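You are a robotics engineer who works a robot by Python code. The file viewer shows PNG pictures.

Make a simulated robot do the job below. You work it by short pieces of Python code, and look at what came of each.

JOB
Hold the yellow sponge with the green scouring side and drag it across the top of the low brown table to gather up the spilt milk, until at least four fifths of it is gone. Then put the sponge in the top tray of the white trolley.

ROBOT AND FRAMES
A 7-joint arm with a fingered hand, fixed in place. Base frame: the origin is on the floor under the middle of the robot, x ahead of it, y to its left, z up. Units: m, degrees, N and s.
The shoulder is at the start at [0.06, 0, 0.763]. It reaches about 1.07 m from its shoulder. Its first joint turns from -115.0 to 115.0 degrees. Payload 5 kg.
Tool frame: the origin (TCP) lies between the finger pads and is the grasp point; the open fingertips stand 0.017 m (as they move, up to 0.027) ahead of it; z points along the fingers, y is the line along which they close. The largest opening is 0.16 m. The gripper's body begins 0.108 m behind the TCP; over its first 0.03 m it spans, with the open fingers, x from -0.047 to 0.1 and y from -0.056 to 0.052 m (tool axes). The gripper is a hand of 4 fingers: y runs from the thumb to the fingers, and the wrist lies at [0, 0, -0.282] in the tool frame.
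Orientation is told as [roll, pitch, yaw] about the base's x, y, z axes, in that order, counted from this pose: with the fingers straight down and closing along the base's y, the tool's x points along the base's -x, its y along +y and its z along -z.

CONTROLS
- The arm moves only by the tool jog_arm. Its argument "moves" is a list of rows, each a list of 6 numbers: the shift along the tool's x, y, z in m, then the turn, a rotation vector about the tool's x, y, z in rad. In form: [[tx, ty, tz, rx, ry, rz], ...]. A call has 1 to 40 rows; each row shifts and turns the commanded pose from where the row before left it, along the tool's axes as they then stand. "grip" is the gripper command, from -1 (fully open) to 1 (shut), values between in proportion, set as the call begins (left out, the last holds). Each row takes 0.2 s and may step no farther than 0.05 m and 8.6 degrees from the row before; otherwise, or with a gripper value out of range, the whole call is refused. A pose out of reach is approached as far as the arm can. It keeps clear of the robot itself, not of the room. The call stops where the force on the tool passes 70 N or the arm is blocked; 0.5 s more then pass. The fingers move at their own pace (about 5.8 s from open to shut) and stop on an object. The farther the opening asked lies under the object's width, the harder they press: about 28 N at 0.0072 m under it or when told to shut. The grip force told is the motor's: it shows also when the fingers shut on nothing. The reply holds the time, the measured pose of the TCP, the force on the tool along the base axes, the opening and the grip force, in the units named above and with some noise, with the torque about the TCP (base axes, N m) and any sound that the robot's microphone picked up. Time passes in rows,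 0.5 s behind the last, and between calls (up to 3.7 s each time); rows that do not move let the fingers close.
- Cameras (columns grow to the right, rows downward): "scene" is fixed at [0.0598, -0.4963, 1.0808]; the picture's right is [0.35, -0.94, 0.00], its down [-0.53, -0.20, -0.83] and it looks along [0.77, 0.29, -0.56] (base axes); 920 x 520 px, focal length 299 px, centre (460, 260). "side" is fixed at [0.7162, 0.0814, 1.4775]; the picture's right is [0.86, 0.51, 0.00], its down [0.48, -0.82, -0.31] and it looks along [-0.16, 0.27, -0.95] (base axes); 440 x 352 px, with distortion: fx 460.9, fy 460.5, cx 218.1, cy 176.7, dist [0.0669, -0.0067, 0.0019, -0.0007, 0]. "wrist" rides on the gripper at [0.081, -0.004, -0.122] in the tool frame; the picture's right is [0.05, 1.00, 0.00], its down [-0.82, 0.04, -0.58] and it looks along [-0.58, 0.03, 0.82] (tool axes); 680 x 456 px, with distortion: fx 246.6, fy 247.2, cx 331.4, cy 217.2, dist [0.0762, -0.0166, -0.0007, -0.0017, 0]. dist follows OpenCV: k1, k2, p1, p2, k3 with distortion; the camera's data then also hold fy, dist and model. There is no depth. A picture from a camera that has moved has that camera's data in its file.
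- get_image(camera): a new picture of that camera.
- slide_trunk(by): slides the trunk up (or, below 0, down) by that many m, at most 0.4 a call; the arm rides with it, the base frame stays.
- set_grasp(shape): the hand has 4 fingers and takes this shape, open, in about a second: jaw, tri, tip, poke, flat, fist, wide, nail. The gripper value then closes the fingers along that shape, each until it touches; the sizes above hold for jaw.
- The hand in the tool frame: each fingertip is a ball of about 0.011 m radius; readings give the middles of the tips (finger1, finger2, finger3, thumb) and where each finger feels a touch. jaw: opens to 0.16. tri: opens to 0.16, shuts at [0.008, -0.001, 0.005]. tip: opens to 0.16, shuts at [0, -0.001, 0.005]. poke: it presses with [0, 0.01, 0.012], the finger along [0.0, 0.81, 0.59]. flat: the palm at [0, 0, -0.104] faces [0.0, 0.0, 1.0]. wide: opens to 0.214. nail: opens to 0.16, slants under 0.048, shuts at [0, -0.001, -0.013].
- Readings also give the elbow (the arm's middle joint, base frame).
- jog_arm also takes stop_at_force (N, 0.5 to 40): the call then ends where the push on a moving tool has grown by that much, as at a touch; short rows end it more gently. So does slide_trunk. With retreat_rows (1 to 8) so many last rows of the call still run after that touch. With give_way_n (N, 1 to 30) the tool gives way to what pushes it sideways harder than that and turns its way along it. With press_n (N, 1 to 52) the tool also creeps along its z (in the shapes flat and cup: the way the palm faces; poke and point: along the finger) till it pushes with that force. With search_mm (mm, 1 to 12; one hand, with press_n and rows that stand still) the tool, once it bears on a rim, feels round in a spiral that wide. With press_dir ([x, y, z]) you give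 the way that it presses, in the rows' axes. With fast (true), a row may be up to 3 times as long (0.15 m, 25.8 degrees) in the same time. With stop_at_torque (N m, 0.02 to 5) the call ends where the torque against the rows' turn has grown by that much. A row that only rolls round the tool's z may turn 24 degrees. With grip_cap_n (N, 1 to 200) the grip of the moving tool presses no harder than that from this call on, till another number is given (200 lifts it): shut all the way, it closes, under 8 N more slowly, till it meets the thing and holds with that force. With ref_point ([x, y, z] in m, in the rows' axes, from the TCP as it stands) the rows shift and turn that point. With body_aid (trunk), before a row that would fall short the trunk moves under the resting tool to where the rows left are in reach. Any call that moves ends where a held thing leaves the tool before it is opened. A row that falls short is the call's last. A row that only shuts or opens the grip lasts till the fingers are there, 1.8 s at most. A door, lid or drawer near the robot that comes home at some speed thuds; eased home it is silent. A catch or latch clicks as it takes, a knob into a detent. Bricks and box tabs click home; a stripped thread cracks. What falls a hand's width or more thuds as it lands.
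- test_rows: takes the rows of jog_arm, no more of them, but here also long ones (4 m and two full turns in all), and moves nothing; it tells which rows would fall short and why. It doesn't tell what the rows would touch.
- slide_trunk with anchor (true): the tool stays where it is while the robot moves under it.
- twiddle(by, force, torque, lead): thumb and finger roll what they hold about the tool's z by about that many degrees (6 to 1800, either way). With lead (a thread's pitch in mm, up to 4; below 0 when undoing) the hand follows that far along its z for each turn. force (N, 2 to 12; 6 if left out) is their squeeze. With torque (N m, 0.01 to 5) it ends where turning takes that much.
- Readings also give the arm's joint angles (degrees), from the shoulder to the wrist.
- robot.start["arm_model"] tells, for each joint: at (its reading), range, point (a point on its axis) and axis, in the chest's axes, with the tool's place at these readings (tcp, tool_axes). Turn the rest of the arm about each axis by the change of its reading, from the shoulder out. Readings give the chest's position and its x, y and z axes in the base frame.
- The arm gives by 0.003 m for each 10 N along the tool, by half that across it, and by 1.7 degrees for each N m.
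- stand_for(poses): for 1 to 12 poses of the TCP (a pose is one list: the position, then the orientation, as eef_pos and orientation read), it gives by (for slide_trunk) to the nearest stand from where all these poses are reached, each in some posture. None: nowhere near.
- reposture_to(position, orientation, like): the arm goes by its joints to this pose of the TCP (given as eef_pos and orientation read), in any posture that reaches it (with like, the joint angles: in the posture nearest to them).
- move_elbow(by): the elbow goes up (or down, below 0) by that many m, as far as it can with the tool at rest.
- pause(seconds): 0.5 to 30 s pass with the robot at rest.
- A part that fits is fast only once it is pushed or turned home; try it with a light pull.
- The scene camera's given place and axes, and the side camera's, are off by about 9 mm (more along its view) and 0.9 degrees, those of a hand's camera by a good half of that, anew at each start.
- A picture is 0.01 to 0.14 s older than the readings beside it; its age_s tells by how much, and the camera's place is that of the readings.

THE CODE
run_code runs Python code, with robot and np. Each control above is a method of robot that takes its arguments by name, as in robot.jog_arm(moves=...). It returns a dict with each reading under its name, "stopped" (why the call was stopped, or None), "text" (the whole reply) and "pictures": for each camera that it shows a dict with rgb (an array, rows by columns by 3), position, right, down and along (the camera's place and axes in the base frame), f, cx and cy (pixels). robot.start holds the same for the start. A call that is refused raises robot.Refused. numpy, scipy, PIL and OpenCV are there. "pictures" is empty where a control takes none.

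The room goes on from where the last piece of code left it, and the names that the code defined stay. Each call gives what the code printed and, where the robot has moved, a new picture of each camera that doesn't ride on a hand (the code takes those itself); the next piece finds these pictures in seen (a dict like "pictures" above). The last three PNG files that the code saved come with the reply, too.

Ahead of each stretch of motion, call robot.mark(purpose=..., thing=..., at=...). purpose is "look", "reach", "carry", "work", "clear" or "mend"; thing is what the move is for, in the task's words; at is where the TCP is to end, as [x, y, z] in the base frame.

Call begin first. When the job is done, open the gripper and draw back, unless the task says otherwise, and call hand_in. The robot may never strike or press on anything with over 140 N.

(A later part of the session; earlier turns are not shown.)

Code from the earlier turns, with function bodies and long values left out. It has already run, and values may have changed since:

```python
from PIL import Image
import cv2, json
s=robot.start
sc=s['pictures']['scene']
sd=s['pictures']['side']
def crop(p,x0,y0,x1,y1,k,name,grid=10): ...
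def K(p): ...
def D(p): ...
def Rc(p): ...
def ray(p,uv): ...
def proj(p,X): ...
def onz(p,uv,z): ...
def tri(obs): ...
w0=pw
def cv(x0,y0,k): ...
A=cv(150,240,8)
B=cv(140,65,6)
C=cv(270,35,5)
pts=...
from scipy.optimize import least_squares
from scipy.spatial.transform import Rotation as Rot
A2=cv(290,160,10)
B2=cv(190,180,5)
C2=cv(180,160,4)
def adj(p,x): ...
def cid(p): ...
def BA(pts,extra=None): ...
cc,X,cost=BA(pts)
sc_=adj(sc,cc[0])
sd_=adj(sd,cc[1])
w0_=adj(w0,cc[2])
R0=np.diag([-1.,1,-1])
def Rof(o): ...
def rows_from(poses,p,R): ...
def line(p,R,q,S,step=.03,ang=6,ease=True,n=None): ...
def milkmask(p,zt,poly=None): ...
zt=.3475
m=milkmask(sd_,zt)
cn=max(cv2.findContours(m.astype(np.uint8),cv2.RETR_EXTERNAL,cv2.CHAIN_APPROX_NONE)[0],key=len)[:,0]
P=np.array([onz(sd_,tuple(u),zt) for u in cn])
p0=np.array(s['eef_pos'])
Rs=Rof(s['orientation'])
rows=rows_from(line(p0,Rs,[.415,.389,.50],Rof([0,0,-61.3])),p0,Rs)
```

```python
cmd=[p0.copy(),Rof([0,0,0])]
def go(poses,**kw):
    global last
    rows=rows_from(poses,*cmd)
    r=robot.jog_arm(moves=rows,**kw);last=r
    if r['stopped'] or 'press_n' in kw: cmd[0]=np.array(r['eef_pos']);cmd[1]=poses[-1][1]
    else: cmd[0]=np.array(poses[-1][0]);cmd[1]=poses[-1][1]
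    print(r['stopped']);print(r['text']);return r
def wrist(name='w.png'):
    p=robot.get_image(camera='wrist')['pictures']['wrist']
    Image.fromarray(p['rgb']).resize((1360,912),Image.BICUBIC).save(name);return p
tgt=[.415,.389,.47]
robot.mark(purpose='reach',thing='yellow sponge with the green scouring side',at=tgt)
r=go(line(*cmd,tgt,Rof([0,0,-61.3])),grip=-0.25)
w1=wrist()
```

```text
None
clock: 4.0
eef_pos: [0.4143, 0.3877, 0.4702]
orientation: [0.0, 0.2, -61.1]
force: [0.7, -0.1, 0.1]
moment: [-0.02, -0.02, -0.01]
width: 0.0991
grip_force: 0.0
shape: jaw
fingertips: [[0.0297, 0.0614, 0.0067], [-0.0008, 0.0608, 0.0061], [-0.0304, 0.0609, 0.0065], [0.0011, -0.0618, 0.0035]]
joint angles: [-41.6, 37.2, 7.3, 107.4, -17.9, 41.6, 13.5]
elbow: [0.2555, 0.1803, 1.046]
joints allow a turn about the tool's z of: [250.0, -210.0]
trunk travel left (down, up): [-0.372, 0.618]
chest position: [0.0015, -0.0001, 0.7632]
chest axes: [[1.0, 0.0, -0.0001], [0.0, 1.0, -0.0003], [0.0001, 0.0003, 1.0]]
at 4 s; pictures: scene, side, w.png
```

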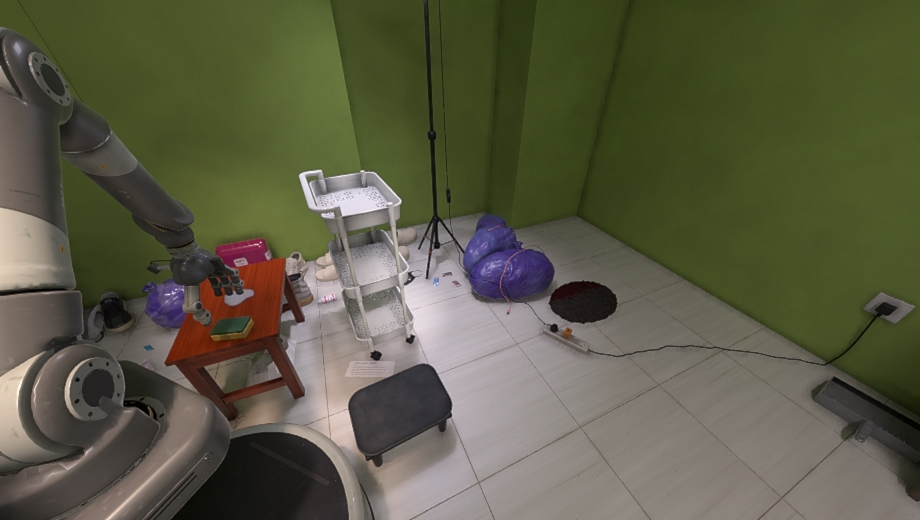

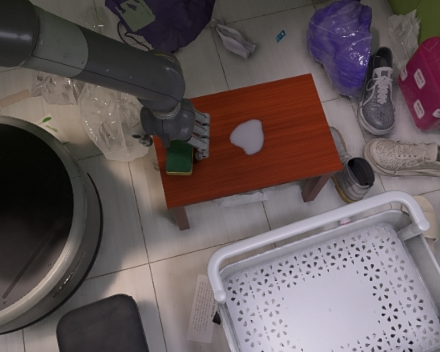

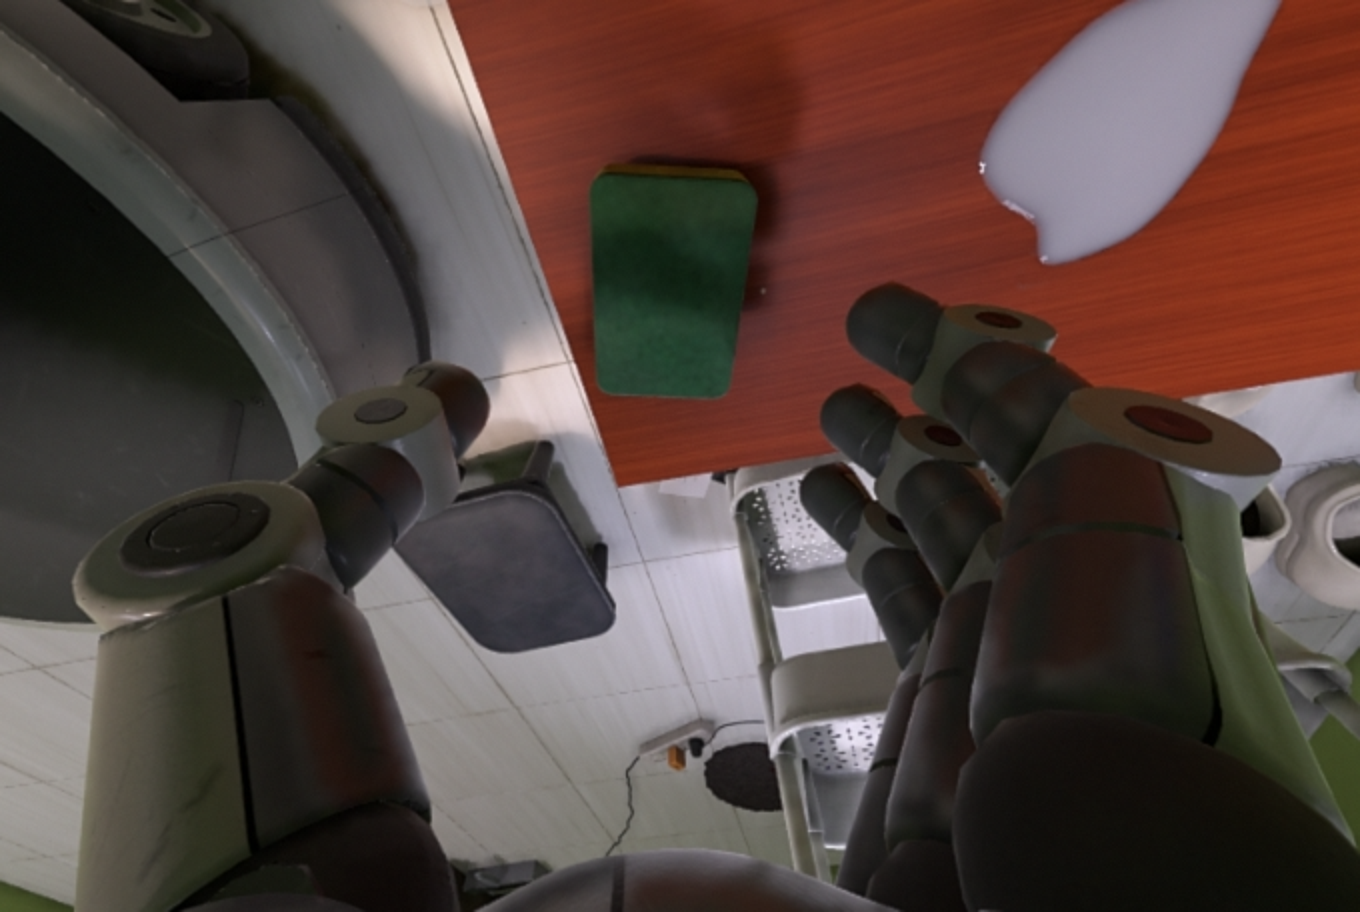

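```python
W=cv(0,0,2)
pts['T_nr'].append((w1,W(617,486)))
pts['S_nl'].append((w1,W(592,175)))
pts['S_fl'].append((w1,W(756,184)))
pts['S_fr'].append((w1,W(727,398)))
pts['S_nr'].append((w1,W(598,392)))
pts['T_speck']=[(sd,B(351,568)),(w0,C(390,562)),(w1,W(763,291))]
cc,X,cost=BA(pts);print(cost,cc.round(4))
for k in X:print(k,X[k].round(4),[np.round(proj(adj(p,cc[cid(p)]),X[k])[0]-uv,1) for p,uv in pts[k]])
sc_=adj(sc,cc[0]);sd_=adj(sd,cc[1]);w0_=adj(w0,cc[2]);w1_=adj(w1,cc[2])
S=np.array([X[k] for k in ['S_nl','S_nr','S_fr','S_fl']]);print(S.mean(0))
d=(S[2]+S[3]-S[0]-S[1])/2;e=(S[0]+S[3]-S[1]-S[2])/2;print(np.linalg.norm(d),np.degrees(np.arctan2(d[1],d[0])),np.linalg.norm(e),np.degrees(np.arctan2(e[1],e[0])))
Rn=Rof(last['orientation']);tips=np.array(last['eef_pos'])+np.array(last['fingertips'])@Rn.T
im=np.array(Image.fromarray(w1['rgb']).resize((1360,912),Image.BICUBIC))
for t in tips:
    for q,c in [(w1,(255,255,0)),(w1_,(0,255,255))]:
        u=(proj(q,t)[0]+.5)*2;rad=2*246.6*.011/((t-q['position'])@q['along'])
        cv2.circle(im,tuple(int(round(a)) for a in u),int(rad),c,1)
Image.fromarray(im).save('w.png')
```

```text
12.857297698123208 [[ 0.0003  0.003  -0.0025  0.0055 -0.0028  0.0116]
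 [ 0.0014 -0.0005  0.0029  0.0046  0.003   0.0011]
 [ 0.0005  0.0014 -0.0001 -0.0023 -0.0027 -0.0025]]
T_nl [0.2606 0.4689 0.348 ] [array([0. , 0.1]), array([-0.1,  0.2]), array([0.1, 0. ])]
T_nr [0.4588 0.2602 0.348 ] [array([-0.4,  0.1]), array([-0.3, -0.1]), array([-0.4, -0. ]), array([0.4, 0. ])]
T_fr [0.7913 0.5799 0.348 ] [array([-0.3, -0. ]), array([0. , 0.2]), array([ 0., -0.])]
T_fl [0.5917 0.7878 0.3479] [array([-0.1, -0.5]), array([-0.2,  0. ])]
S_nl [0.3646 0.4169 0.3795] [array([-0.1, -0.3]), array([0.4, 0.2]), array([0.3, 0.2]), array([-0.3,  0. ])]
S_nr [0.4095 0.3341 0.3795] [array([-0. ,  0.1]), array([-0.2, -0.5]), array([-0.4,  0.9]), array([-0.2, -0.2])]
S_fr [0.4662 0.3651 0.3797] [array([0.3, 0.2]), array([ 0.1, -0. ]), array([0.2, 0.1]), array([-0.1, -0.1])]
S_fl [0.4199 0.4476 0.3798] [array([0.1, 0.5]), array([-0. ,  0.1]), array([ 0.3, -0.9]), array([0.3, 0.2])]
H_far [0.925  0.398  0.7094] [array([-0.1,  0.1]), array([ 0.2, -0.1]), array([-0.3, -0.3])]
H_near [0.6923 0.1255 0.7077] [array([-0. , -0.3]), array([-0.1,  0. ])]
P_far [1.0446 0.2956 0.6835] [array([-0. ,  0.4]), array([0. , 0.2])]
leg_nr2 [4.554e-01 2.751e-01 3.000e-04] [array([0.2, 0.1]), array([ 0. , -0.2])]
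leg_fr [ 7.559e-01  5.636e-01 -3.000e-04] [array([ 0.2, -0.2]), array([-0.1, -0.2])]
T_speck [0.4589 0.4112 0.3481] [array([0.2, 0.4]), array([ 0.1, -0.2]), array([-0. , -0.1])]
[0.41503152 0.39090591 0.37961409]
0.06391449823455403 28.86720356761156 0.09442002469781886 118.89899002105368
at 4 s; pictures: w.png
```

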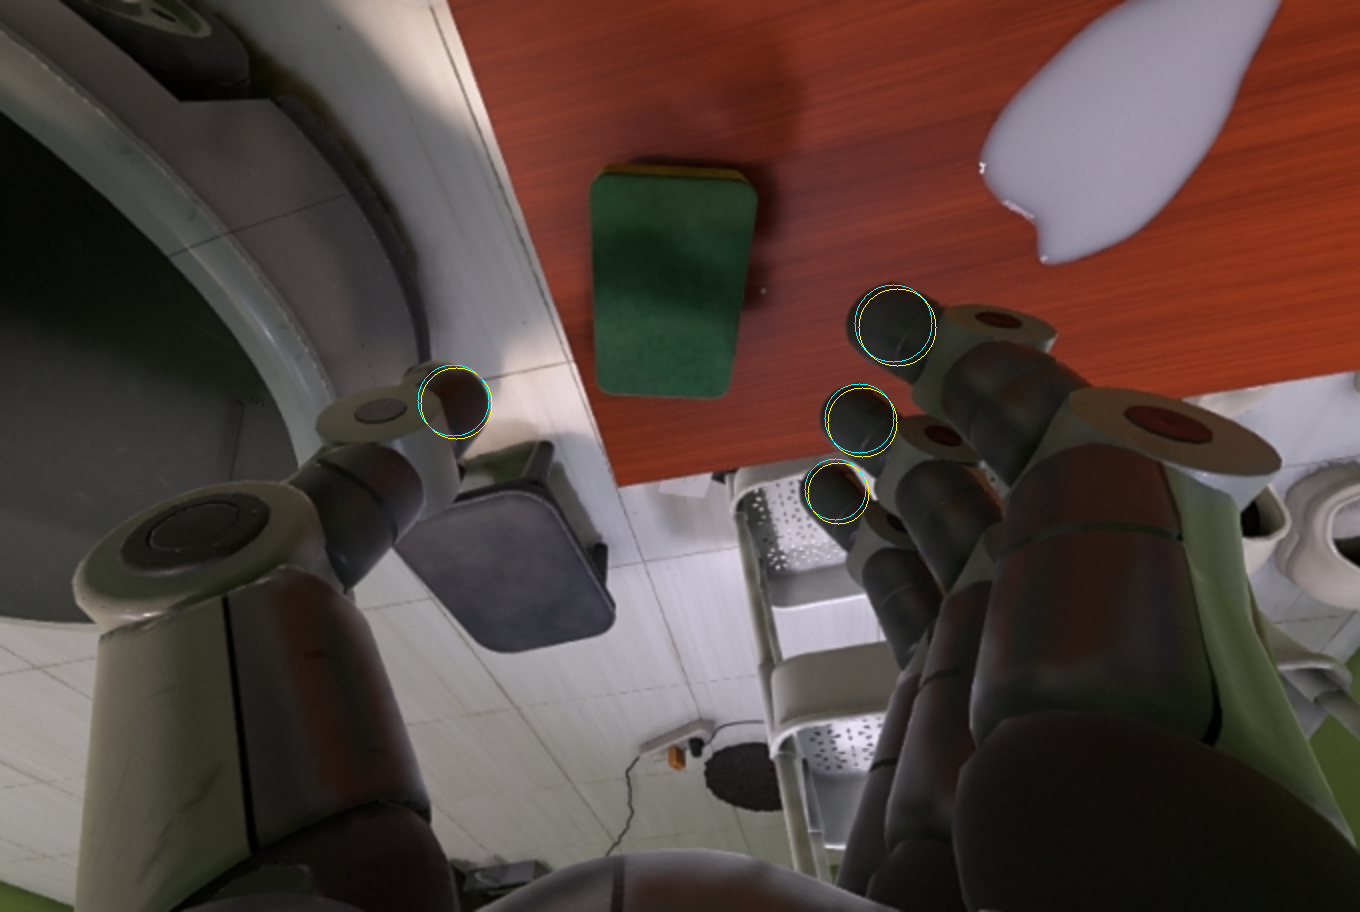

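```python
zt=.348
tgt=[.4157,.392,.3725]
robot.mark(purpose='reach',thing='yellow sponge with the green scouring side',at=tgt)
r=go(line(*cmd,tgt,Rof([0,0,-61.3]),step=.02),grip=-0.08)
w2=wrist()
w2_=adj(w2,cc[2])
im=np.array(Image.fromarray(w2['rgb']).resize((1360,912),Image.BICUBIC))
for k in ['S_nl','S_nr','S_fr','S_fl','T_nr','T_speck']:
    u=(proj(w2_,X[k])[0]+.5)*2;cv2.circle(im,tuple(int(round(a)) for a in u),4,(0,255,255),1)
Image.fromarray(im).save('w.png')
```

```text
None
clock: 5.9
eef_pos: [0.4165, 0.3912, 0.3736]
orientation: [0.0, 0.2, -61.1]
force: [0.0, -0.2, -1.1]
moment: [0.02, -0.03, 0.0]
width: 0.085
grip_force: 0.3
shape: jaw
fingertips: [[0.0301, 0.0536, 0.0055], [-0.0005, 0.0534, 0.0057], [-0.0305, 0.053, 0.0056], [-0.0003, -0.0557, 0.0052]]
joint angles: [-43.0, 49.0, 5.6, 104.5, -16.8, 31.2, 17.7]
elbow: [0.2919, 0.2241, 0.9866]
joints allow a turn about the tool's z of: [230.0, -220.0]
trunk travel left (down, up): [-0.372, 0.618]
chest position: [0.0015, -0.0001, 0.7632]
chest axes: [[1.0, 0.0, -0.0002], [0.0, 1.0, -0.0003], [0.0002, 0.0003, 1.0]]
at 6 s; pictures: scene, side, w.png
```

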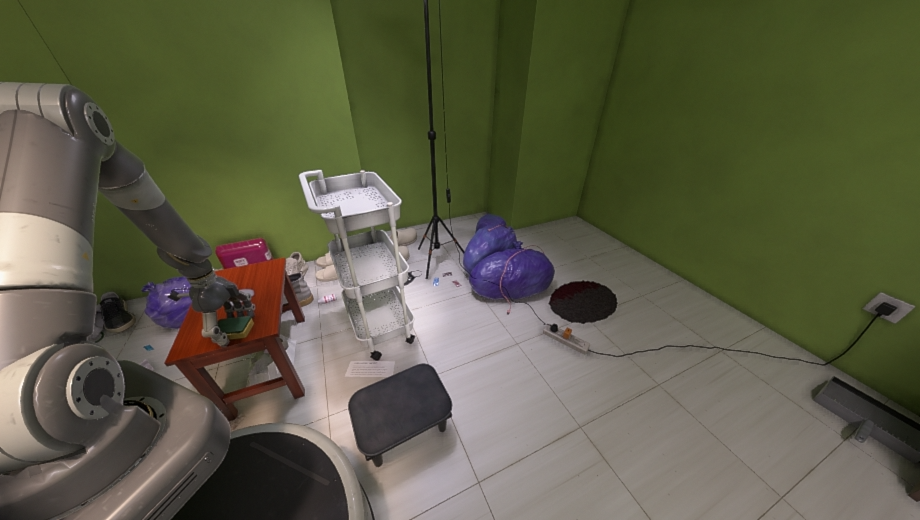

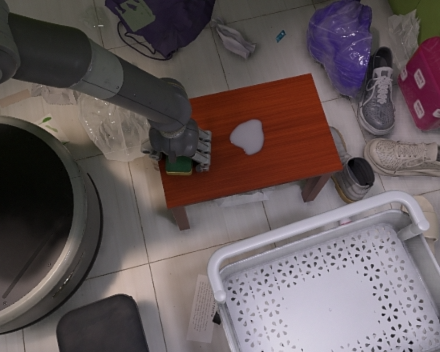

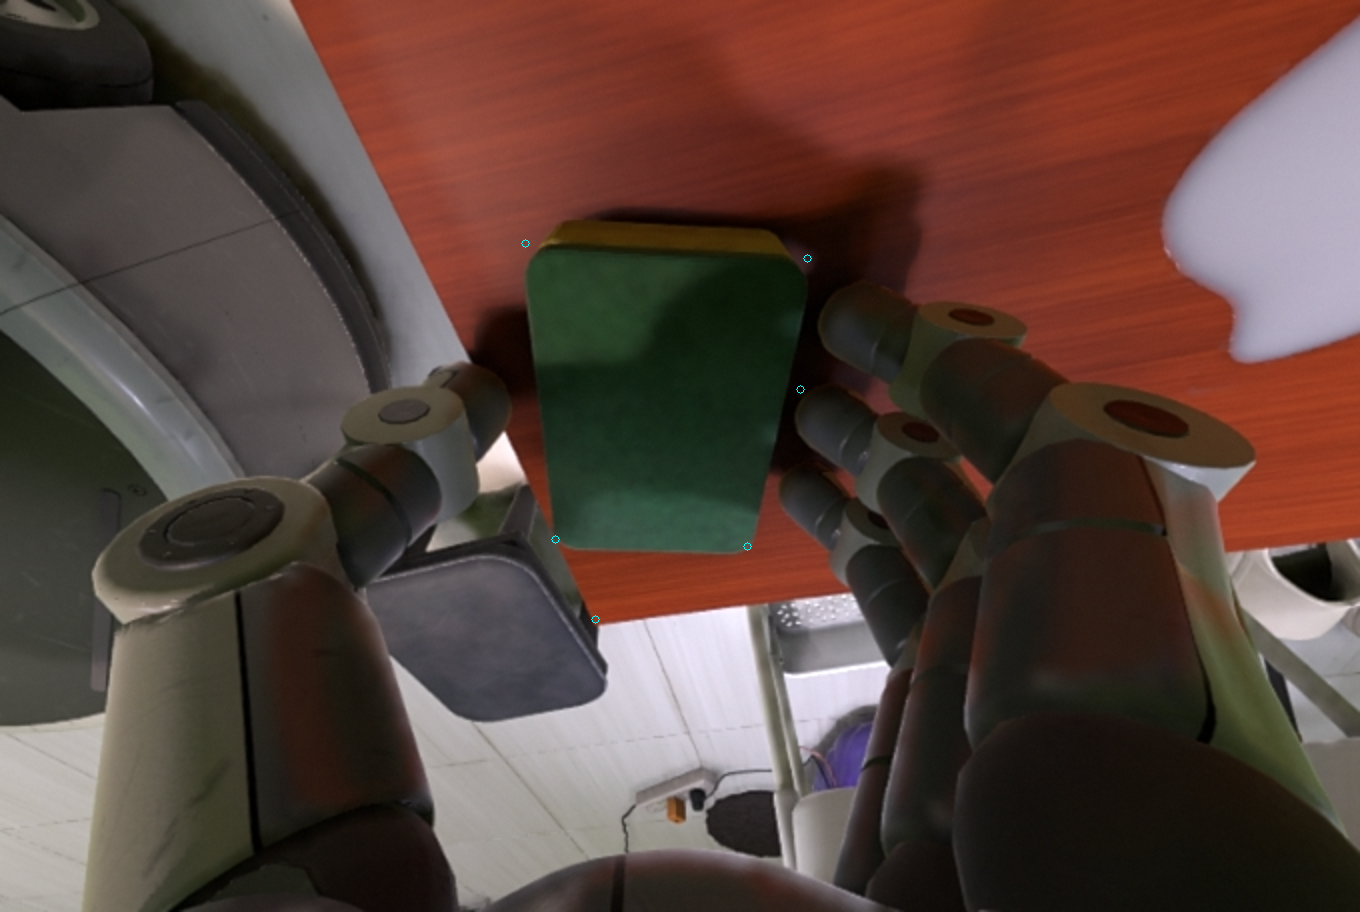

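```python
robot.mark(purpose='reach',thing='yellow sponge with the green scouring side',at=list(map(float,cmd[0])))
r=go([(cmd[0],cmd[1])]*2,grip=1.0,grip_cap_n=22)
w3=wrist()
```

```text
None
clock: 10.8
eef_pos: [0.4148, 0.3906, 0.3732]
orientation: [-0.1, 0.2, -61.0]
force: [-0.4, -1.0, 1.3]
mean force: [0.04, 0.06, 0.47]
moment: [-0.02, 0.05, -0.02]
width: 0.0258
grip_force: 21.9
shape: jaw
fingertips: [[0.0303, -0.0012, 0.0049], [-0.0002, 0.0007, 0.0055], [-0.0297, -0.0011, 0.0052], [0.0002, -0.0468, 0.0038]]
joint angles: [-43.0, 48.9, 5.6, 104.5, -16.8, 31.3, 17.7]
elbow: [0.2892, 0.2216, 0.9861]
joints allow a turn about the tool's z of: [230.0, -220.0]
trunk travel left (down, up): [-0.372, 0.618]
chest position: [0.0014, -0.0001, 0.7632]
chest axes: [[1.0, 0.0, 0.0], [0.0, 1.0, -0.0002], [0.0, 0.0002, 1.0]]
at 11 s; pictures: scene, side, w.png
```

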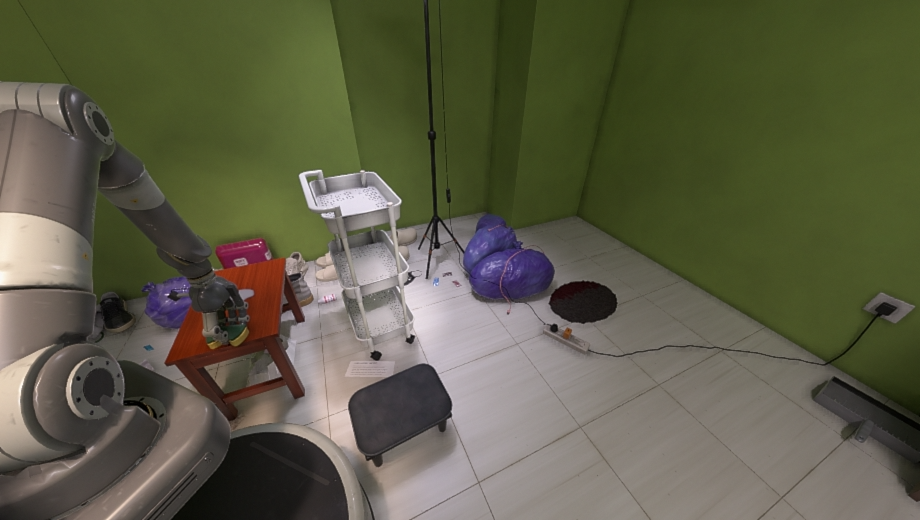

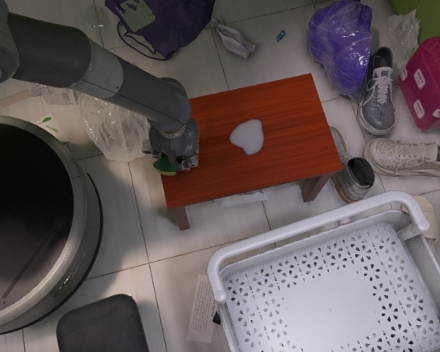

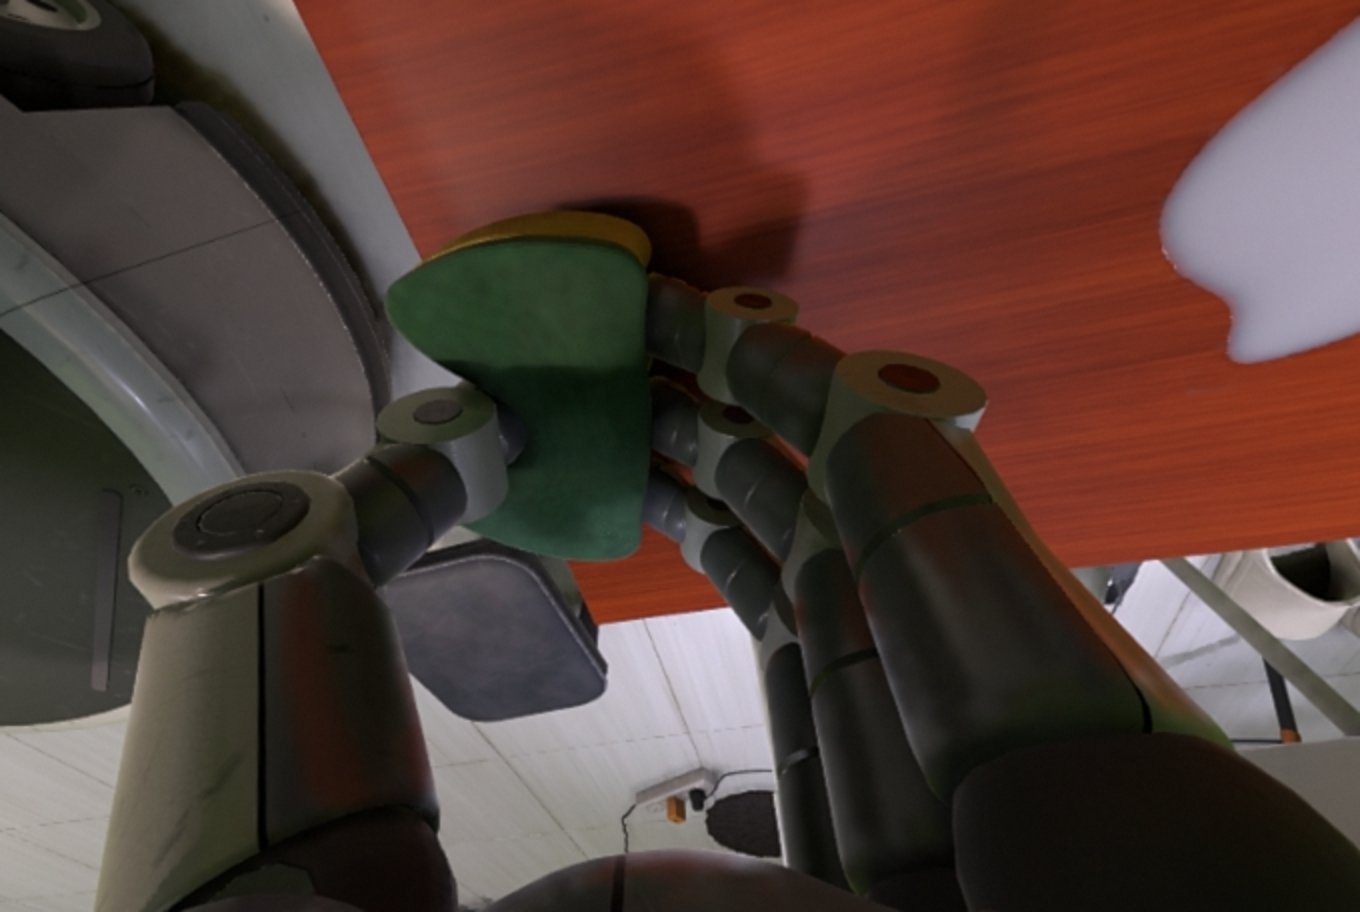

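```python
robot.mark(purpose='reach',thing='yellow sponge with the green scouring side',at=list(map(float,cmd[0])))
r=go([(cmd[0],cmd[1])]*3,grip=0.5,grip_cap_n=10)
w3=wrist()
sc2=robot.get_image(camera='scene')['pictures']['scene'];crop(sc2,170,270,290,370,10,'a.png')
```

```text
None
clock: 12.3
eef_pos: [0.415, 0.3907, 0.373]
orientation: [0.0, 0.2, -61.0]
force: [-0.2, -0.1, -1.0]
mean force: [-0.12, -0.16, 0.6]
moment: [-0.02, 0.0, 0.02]
width: 0.0422
grip_force: 10.1
shape: jaw
fingertips: [[0.0301, 0.0293, 0.0056], [0.0002, 0.0312, 0.0057], [-0.0293, 0.0299, 0.0059], [0.0, -0.0337, 0.0041]]
joint angles: [-43.1, 48.9, 5.6, 104.6, -16.8, 31.1, 17.7]
elbow: [0.2897, 0.2206, 0.9858]
joints allow a turn about the tool's z of: [230.0, -220.0]
trunk travel left (down, up): [-0.372, 0.618]
chest position: [0.0015, -0.0001, 0.7632]
chest axes: [[1.0, 0.0, -0.0001], [0.0, 1.0, -0.0002], [0.0001, 0.0002, 1.0]]
at 12 s; pictures: scene, side, w.png, a.png
```

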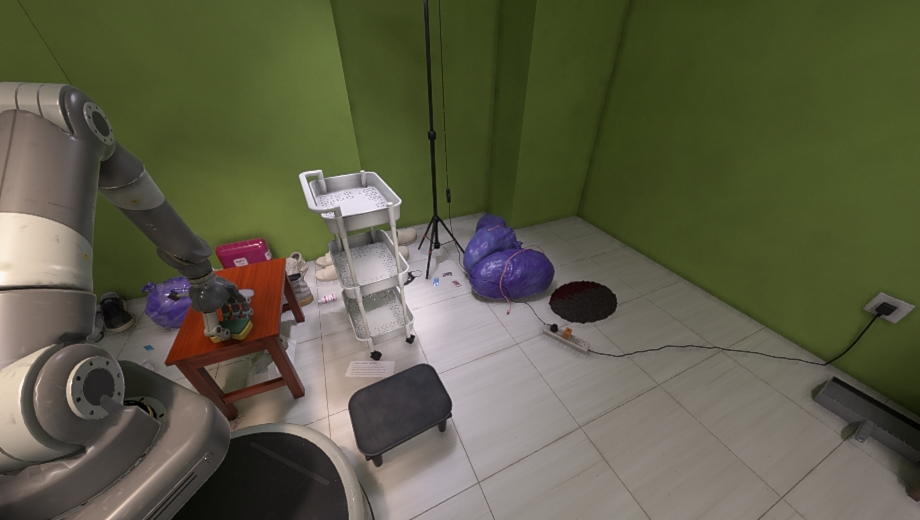

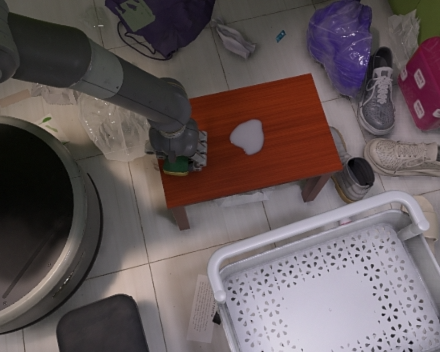

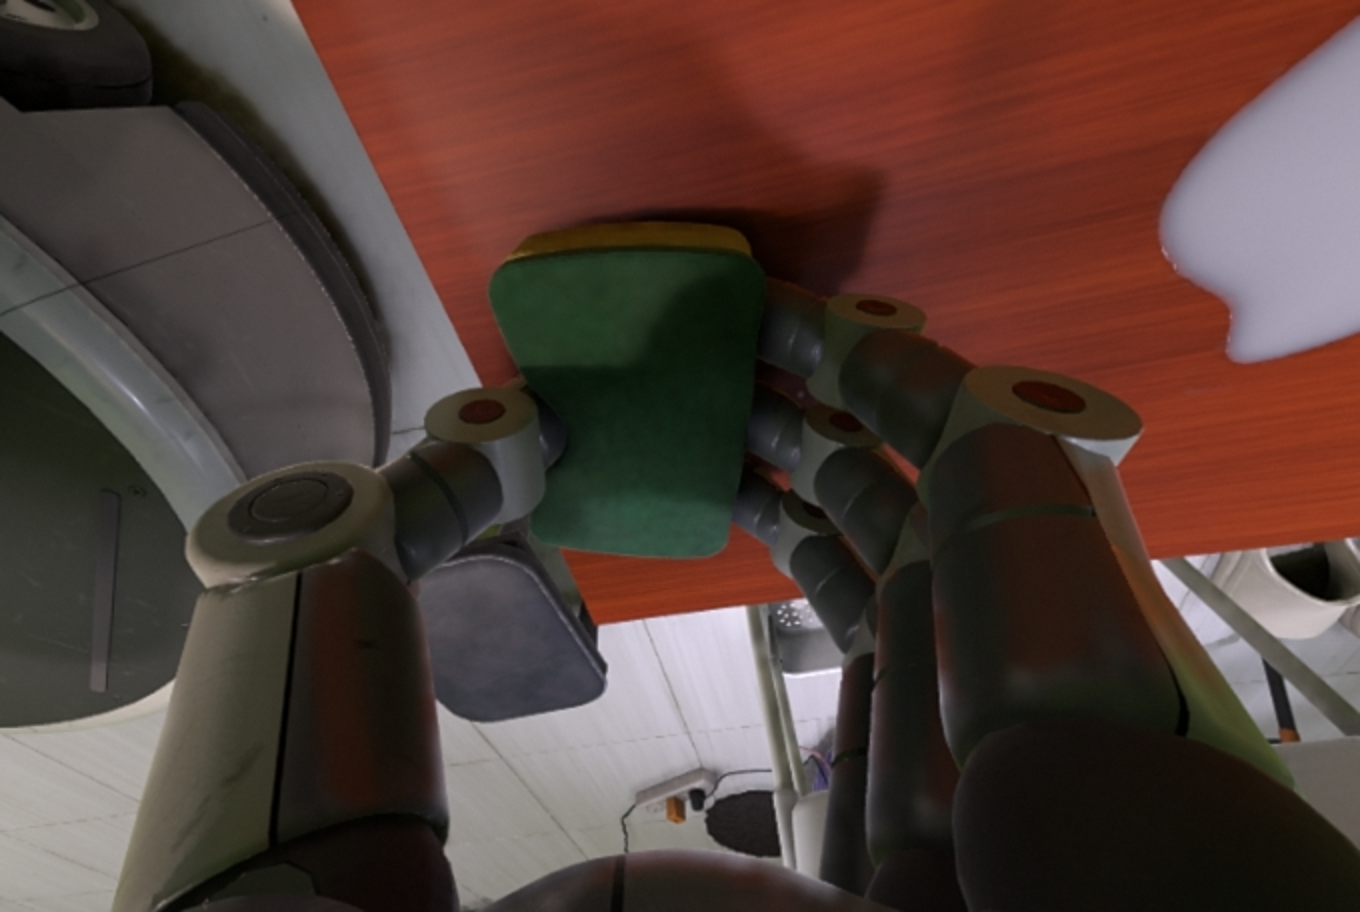

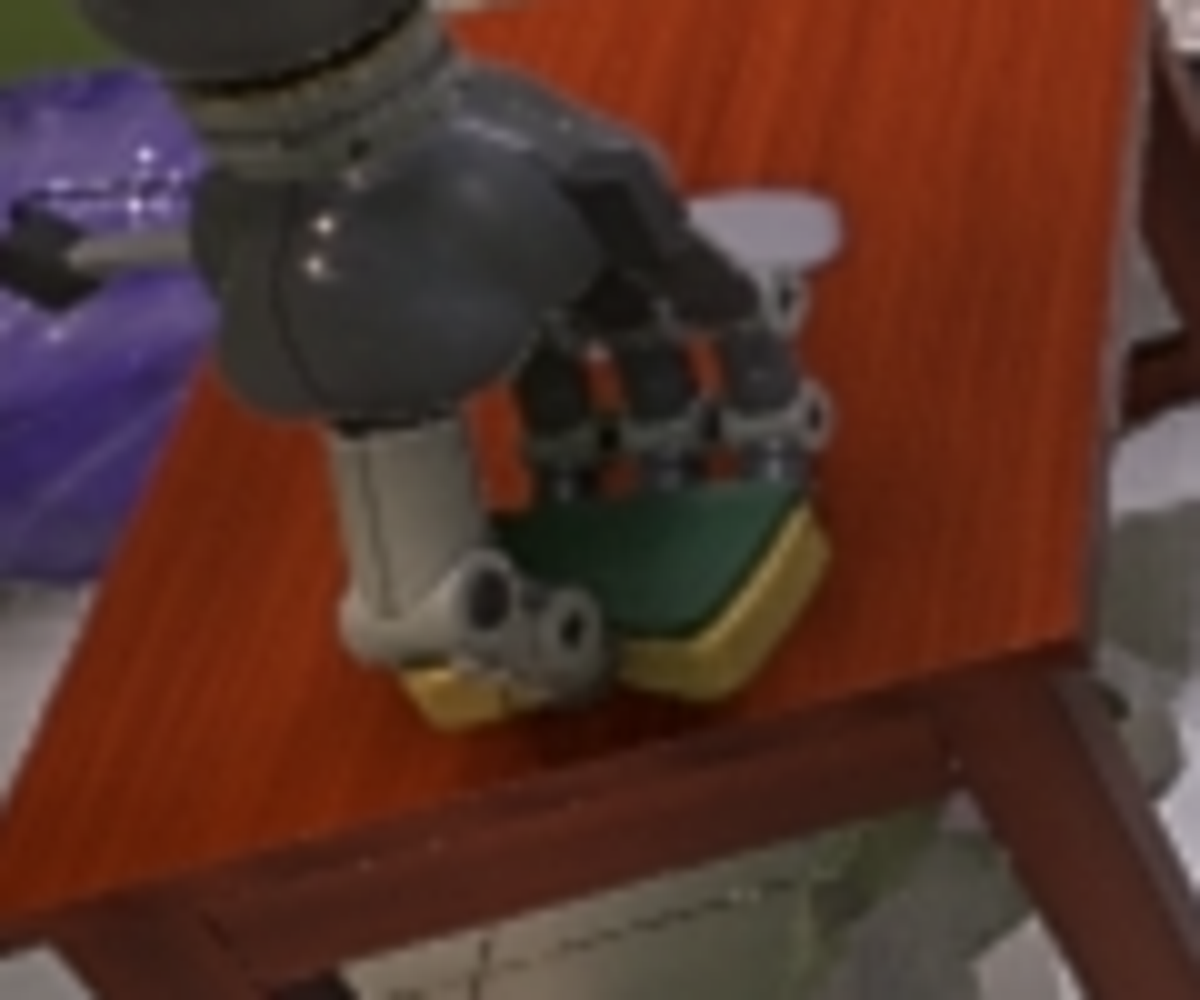

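```python
a=np.radians(43.9);U=np.array([np.cos(a),np.sin(a),0]);V=np.array([-U[1],U[0],0]);O=np.array([.415,.389,0])
def T(u,v,z): return O+u*U+v*V+[0,0,z]
def uv(p): return np.array([(np.array(p)-O)@U,(np.array(p)-O)@V]).T
Rw=Rof([0,0,-46.1])
ps=line(*cmd,T(.170,-.068,.3725),Rw,n=13)
ps=[(p+[0,0,.025*np.sin(np.pi*(i+1)/13)],R) for i,(p,R) in enumerate(ps)]
chk=ps+[(T(.17,.09,.37),Rw),(T(.22,.09,.37),Rw),(T(.22,-.07,.37),Rw)]
t=robot.test_rows(moves=rows_from(chk,*cmd))['text'];print(t)
if 'would fall short: row' not in t:
    robot.mark(purpose='carry',thing='yellow sponge to the spilt milk',at=list(map(float,ps[-1][0])))
    r=go(ps)
    w4=wrist('a.png')
    end=T(.170,.088,.3725)
    robot.mark(purpose='work',thing='spilt milk on the low brown table',at=list(map(float,end)))
    r=go(line(*cmd,end,Rw,n=22),press_n=3)
    w5=wrist()
```

```text
every row is in reach
fingertips at the last pose, as now bent (base frame): [[0.622, 0.532, 0.364], [0.644, 0.512, 0.364], [0.664, 0.49, 0.364], [0.597, 0.467, 0.366]]
None
clock: 15.3
eef_pos: [0.5855, 0.457, 0.3713]
orientation: [0.2, -0.1, -46.2]
force: [-0.7, 0.8, 0.4]
moment: [0.0, -0.03, 0.06]
width: 0.0416
grip_force: 6.9
shape: jaw
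fingertips: [[0.0301, 0.0293, 0.0056], [0.0006, 0.0305, 0.0064], [-0.0295, 0.0289, 0.0056], [-0.0001, -0.0342, 0.004]]
joint angles: [-36.2, 67.0, 9.0, 63.9, -26.4, 58.0, -12.4]
elbow: [0.3581, 0.2246, 0.8777]
joints allow a turn about the tool's z of: [230.0, -170.0]
trunk travel left (down, up): [-0.372, 0.618]
chest position: [0.0015, -0.0001, 0.7633]
chest axes: [[1.0, 0.0, -0.0001], [0.0, 1.0, -0.0002], [0.0001, 0.0002, 1.0]]
None
clock: 19.9
eef_pos: [0.4775, 0.5693, 0.3693]
orientation: [0.3, -0.2, -46.2]
force: [1.2, -1.3, 2.1]
moment: [-0.02, -0.02, -0.02]
width: 0.0417
grip_force: 8.4
shape: jaw
fingertips: [[0.0298, 0.0286, 0.0058], [-0.0002, 0.0294, 0.0052], [-0.0295, 0.0289, 0.0056], [0.0, -0.0336, 0.003]]
joint angles: [-49.6, 68.9, 8.4, 60.6, -26.2, 59.6, -0.7]
elbow: [0.2993, 0.2892, 0.8645]
joints allow a turn about the tool's z of: [210.0, -180.0]
trunk travel left (down, up): [-0.372, 0.618]
chest position: [0.0014, -0.0002, 0.7633]
chest axes: [[1.0, 0.0, 0.0001], [0.0, 1.0, -0.0001], [-0.0001, 0.0001, 1.0]]
at 20 s; pictures: scene, side, a.png, w.png
```

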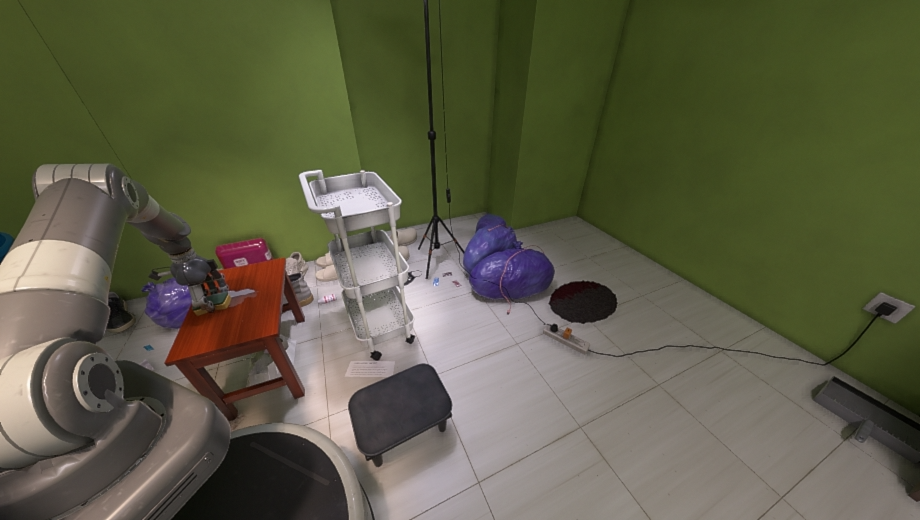

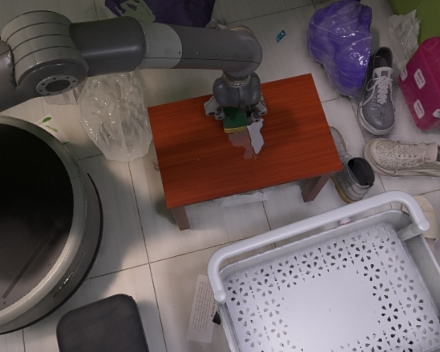

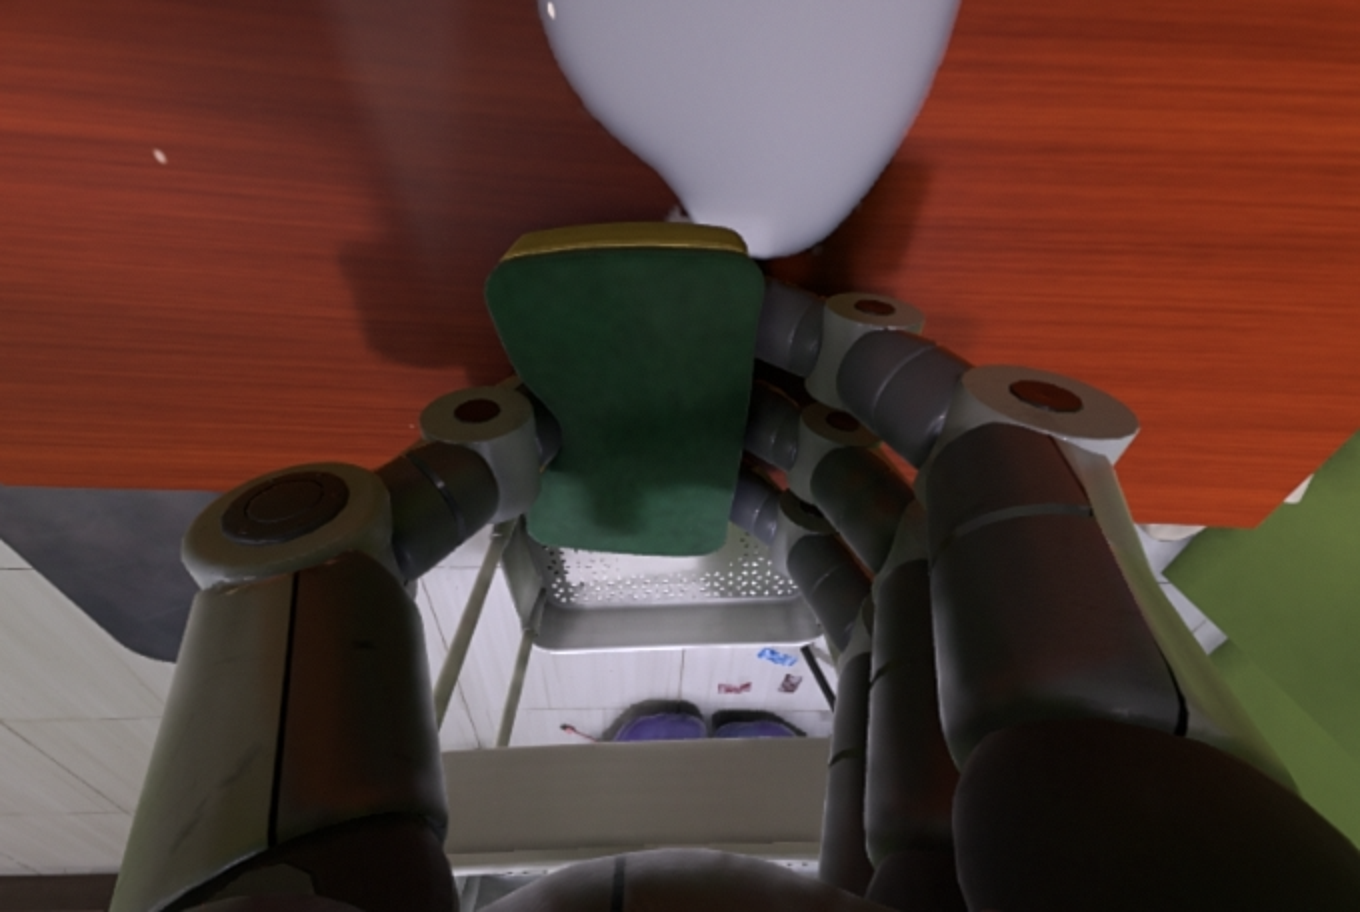

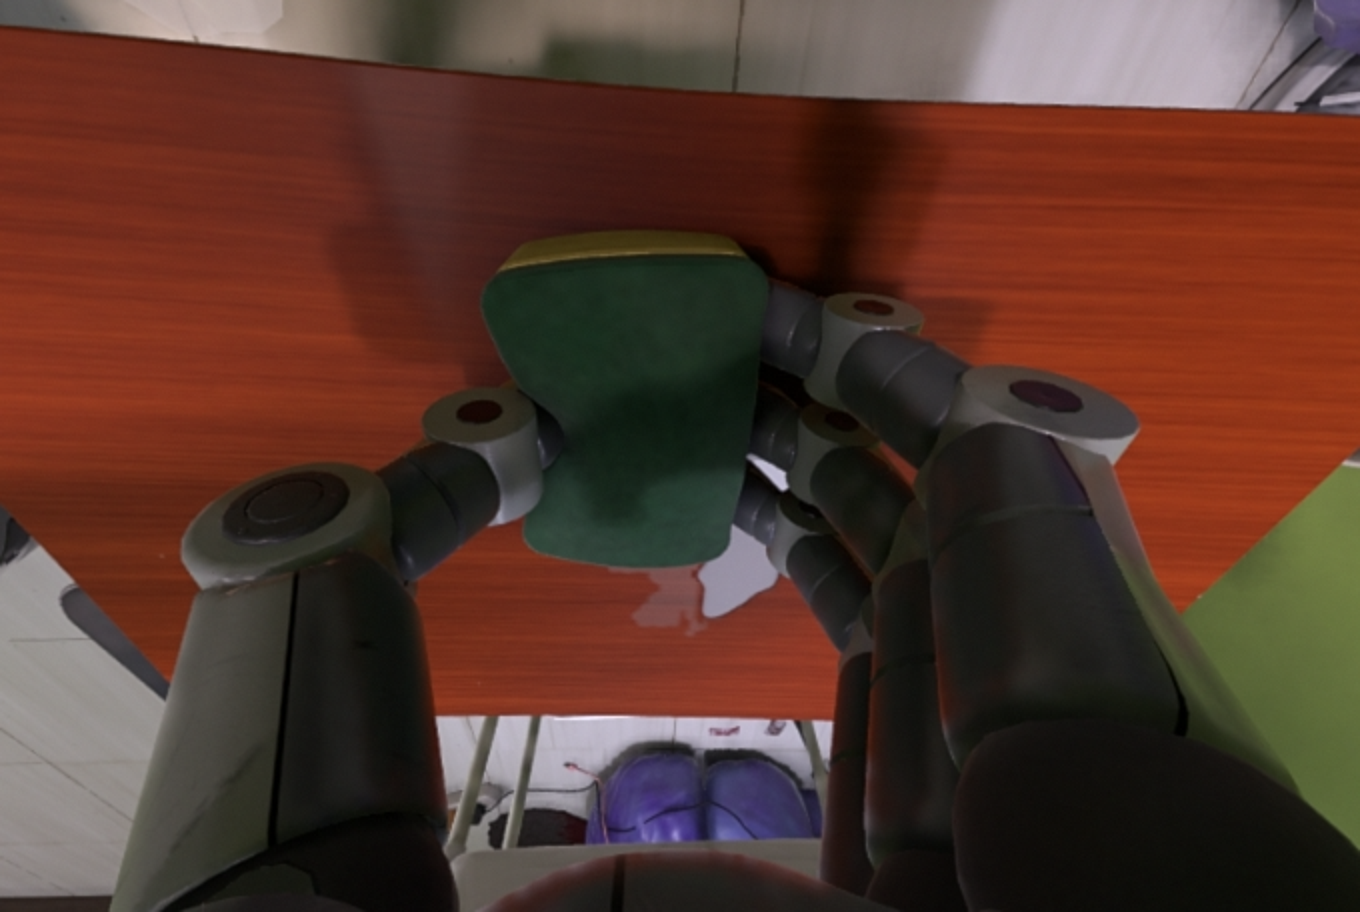

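```python
from scipy.interpolate import CubicSpline
def rect(p,name=None,u0=.05,u1=.33,v0=-.13,v1=.17,k=3000):
    us=np.arange(u0,u1,1/k);vs=np.arange(v1,v0,-1/k);uu,vv=np.meshgrid(us,vs)
    Pw=O+uu[...,None]*U+vv[...,None]*V+[0,0,zt]
    Xc=(Pw-p['position'])@Rc(p).T;x=Xc[...,0]/Xc[...,2];y=Xc[...,1]/Xc[...,2];r2=x*x+y*y;k1,k2,p1,p2,k3=D(p)
    g=1+k1*r2+k2*r2*r2
    mx=(x*g+2*p1*x*y+p2*(r2+2*x*x))*p['f']+p['cx'];my=(y*g+p1*(r2+2*y*y)+2*p2*x*y)*p.get('fy',p['f'])+p['cy']
    im=cv2.remap(p['rgb'],mx.astype('f4'),my.astype('f4'),cv2.INTER_CUBIC);raw=im.copy()
    if name:
        for u in np.arange(.05,.33,.05):
            cv2.putText(im,'%.2f'%u,(int((u-u0)*k),15),0,.5,(255,255,0))
            for v in np.arange(-.1,.16,.05):
                cv2.drawMarker(im,(int((u-u0)*k),int((v1-v)*k)),(0,255,255),0,8);cv2.putText(im,'%.2f'%v,(5,int((v1-v)*k)),0,.5,(255,255,0))
        Image.fromarray(im).save(name)
    return raw
def smooth(wps,n,sig=.008):
    from scipy.ndimage import gaussian_filter1d
    wps=np.array(wps,float);d=np.r_[0,np.cumsum(np.linalg.norm(np.diff(wps,axis=0),axis=1))]
    s_=np.arange(-3*sig,d[-1]+3*sig,.0005)
    q=np.array([gaussian_filter1d(np.interp(s_,d,wps[:,i]),sig/.0005,mode='nearest') for i in range(3)]).T
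    idx=np.linspace(int(1.5*sig/.0005),len(s_)-1-int(1.5*sig/.0005),n+1).astype(int)[1:]
    out=q[idx];out[-1]=wps[-1];return out
rect(adj(seen['side'],cc[1]),'a.png')
z=cmd[0][2]
path=smooth([cmd[0],T(.217,.092,z),T(.217,-.07,z)],32)
robot.mark(purpose='work',thing='spilt milk on the low brown table',at=list(map(float,path[-1])))
r=go([(p,Rw) for p in path],press_n=3)
w6=wrist()
sd6=robot.get_image(camera='side')['pictures']['side'];_=rect(adj(sd6,cc[1]),'b.png')
```

```text
None
clock: 26.8
eef_pos: [0.6178, 0.4901, 0.3687]
orientation: [0.3, -0.1, -46.2]
force: [-1.1, 0.3, 2.9]
moment: [0.01, 0.03, 0.0]
width: 0.0396
grip_force: 6.1
shape: jaw
fingertips: [[0.03, 0.0267, 0.0055], [-0.0005, 0.0283, 0.0055], [-0.0297, 0.0281, 0.0057], [0.0002, -0.0329, 0.0042]]
joint angles: [-38.3, 76.0, 7.7, 45.3, -27.7, 69.1, -18.1]
elbow: [0.355, 0.245, 0.8208]
joints allow a turn about the tool's z of: [210.0, -160.0]
trunk travel left (down, up): [-0.372, 0.618]
chest position: [0.0013, -0.0002, 0.7632]
chest axes: [[1.0, 0.0, 0.0001], [0.0, 1.0, -0.0002], [-0.0001, 0.0002, 1.0]]
at 27 s; pictures: scene, side, a.png, w.png, b.png
```

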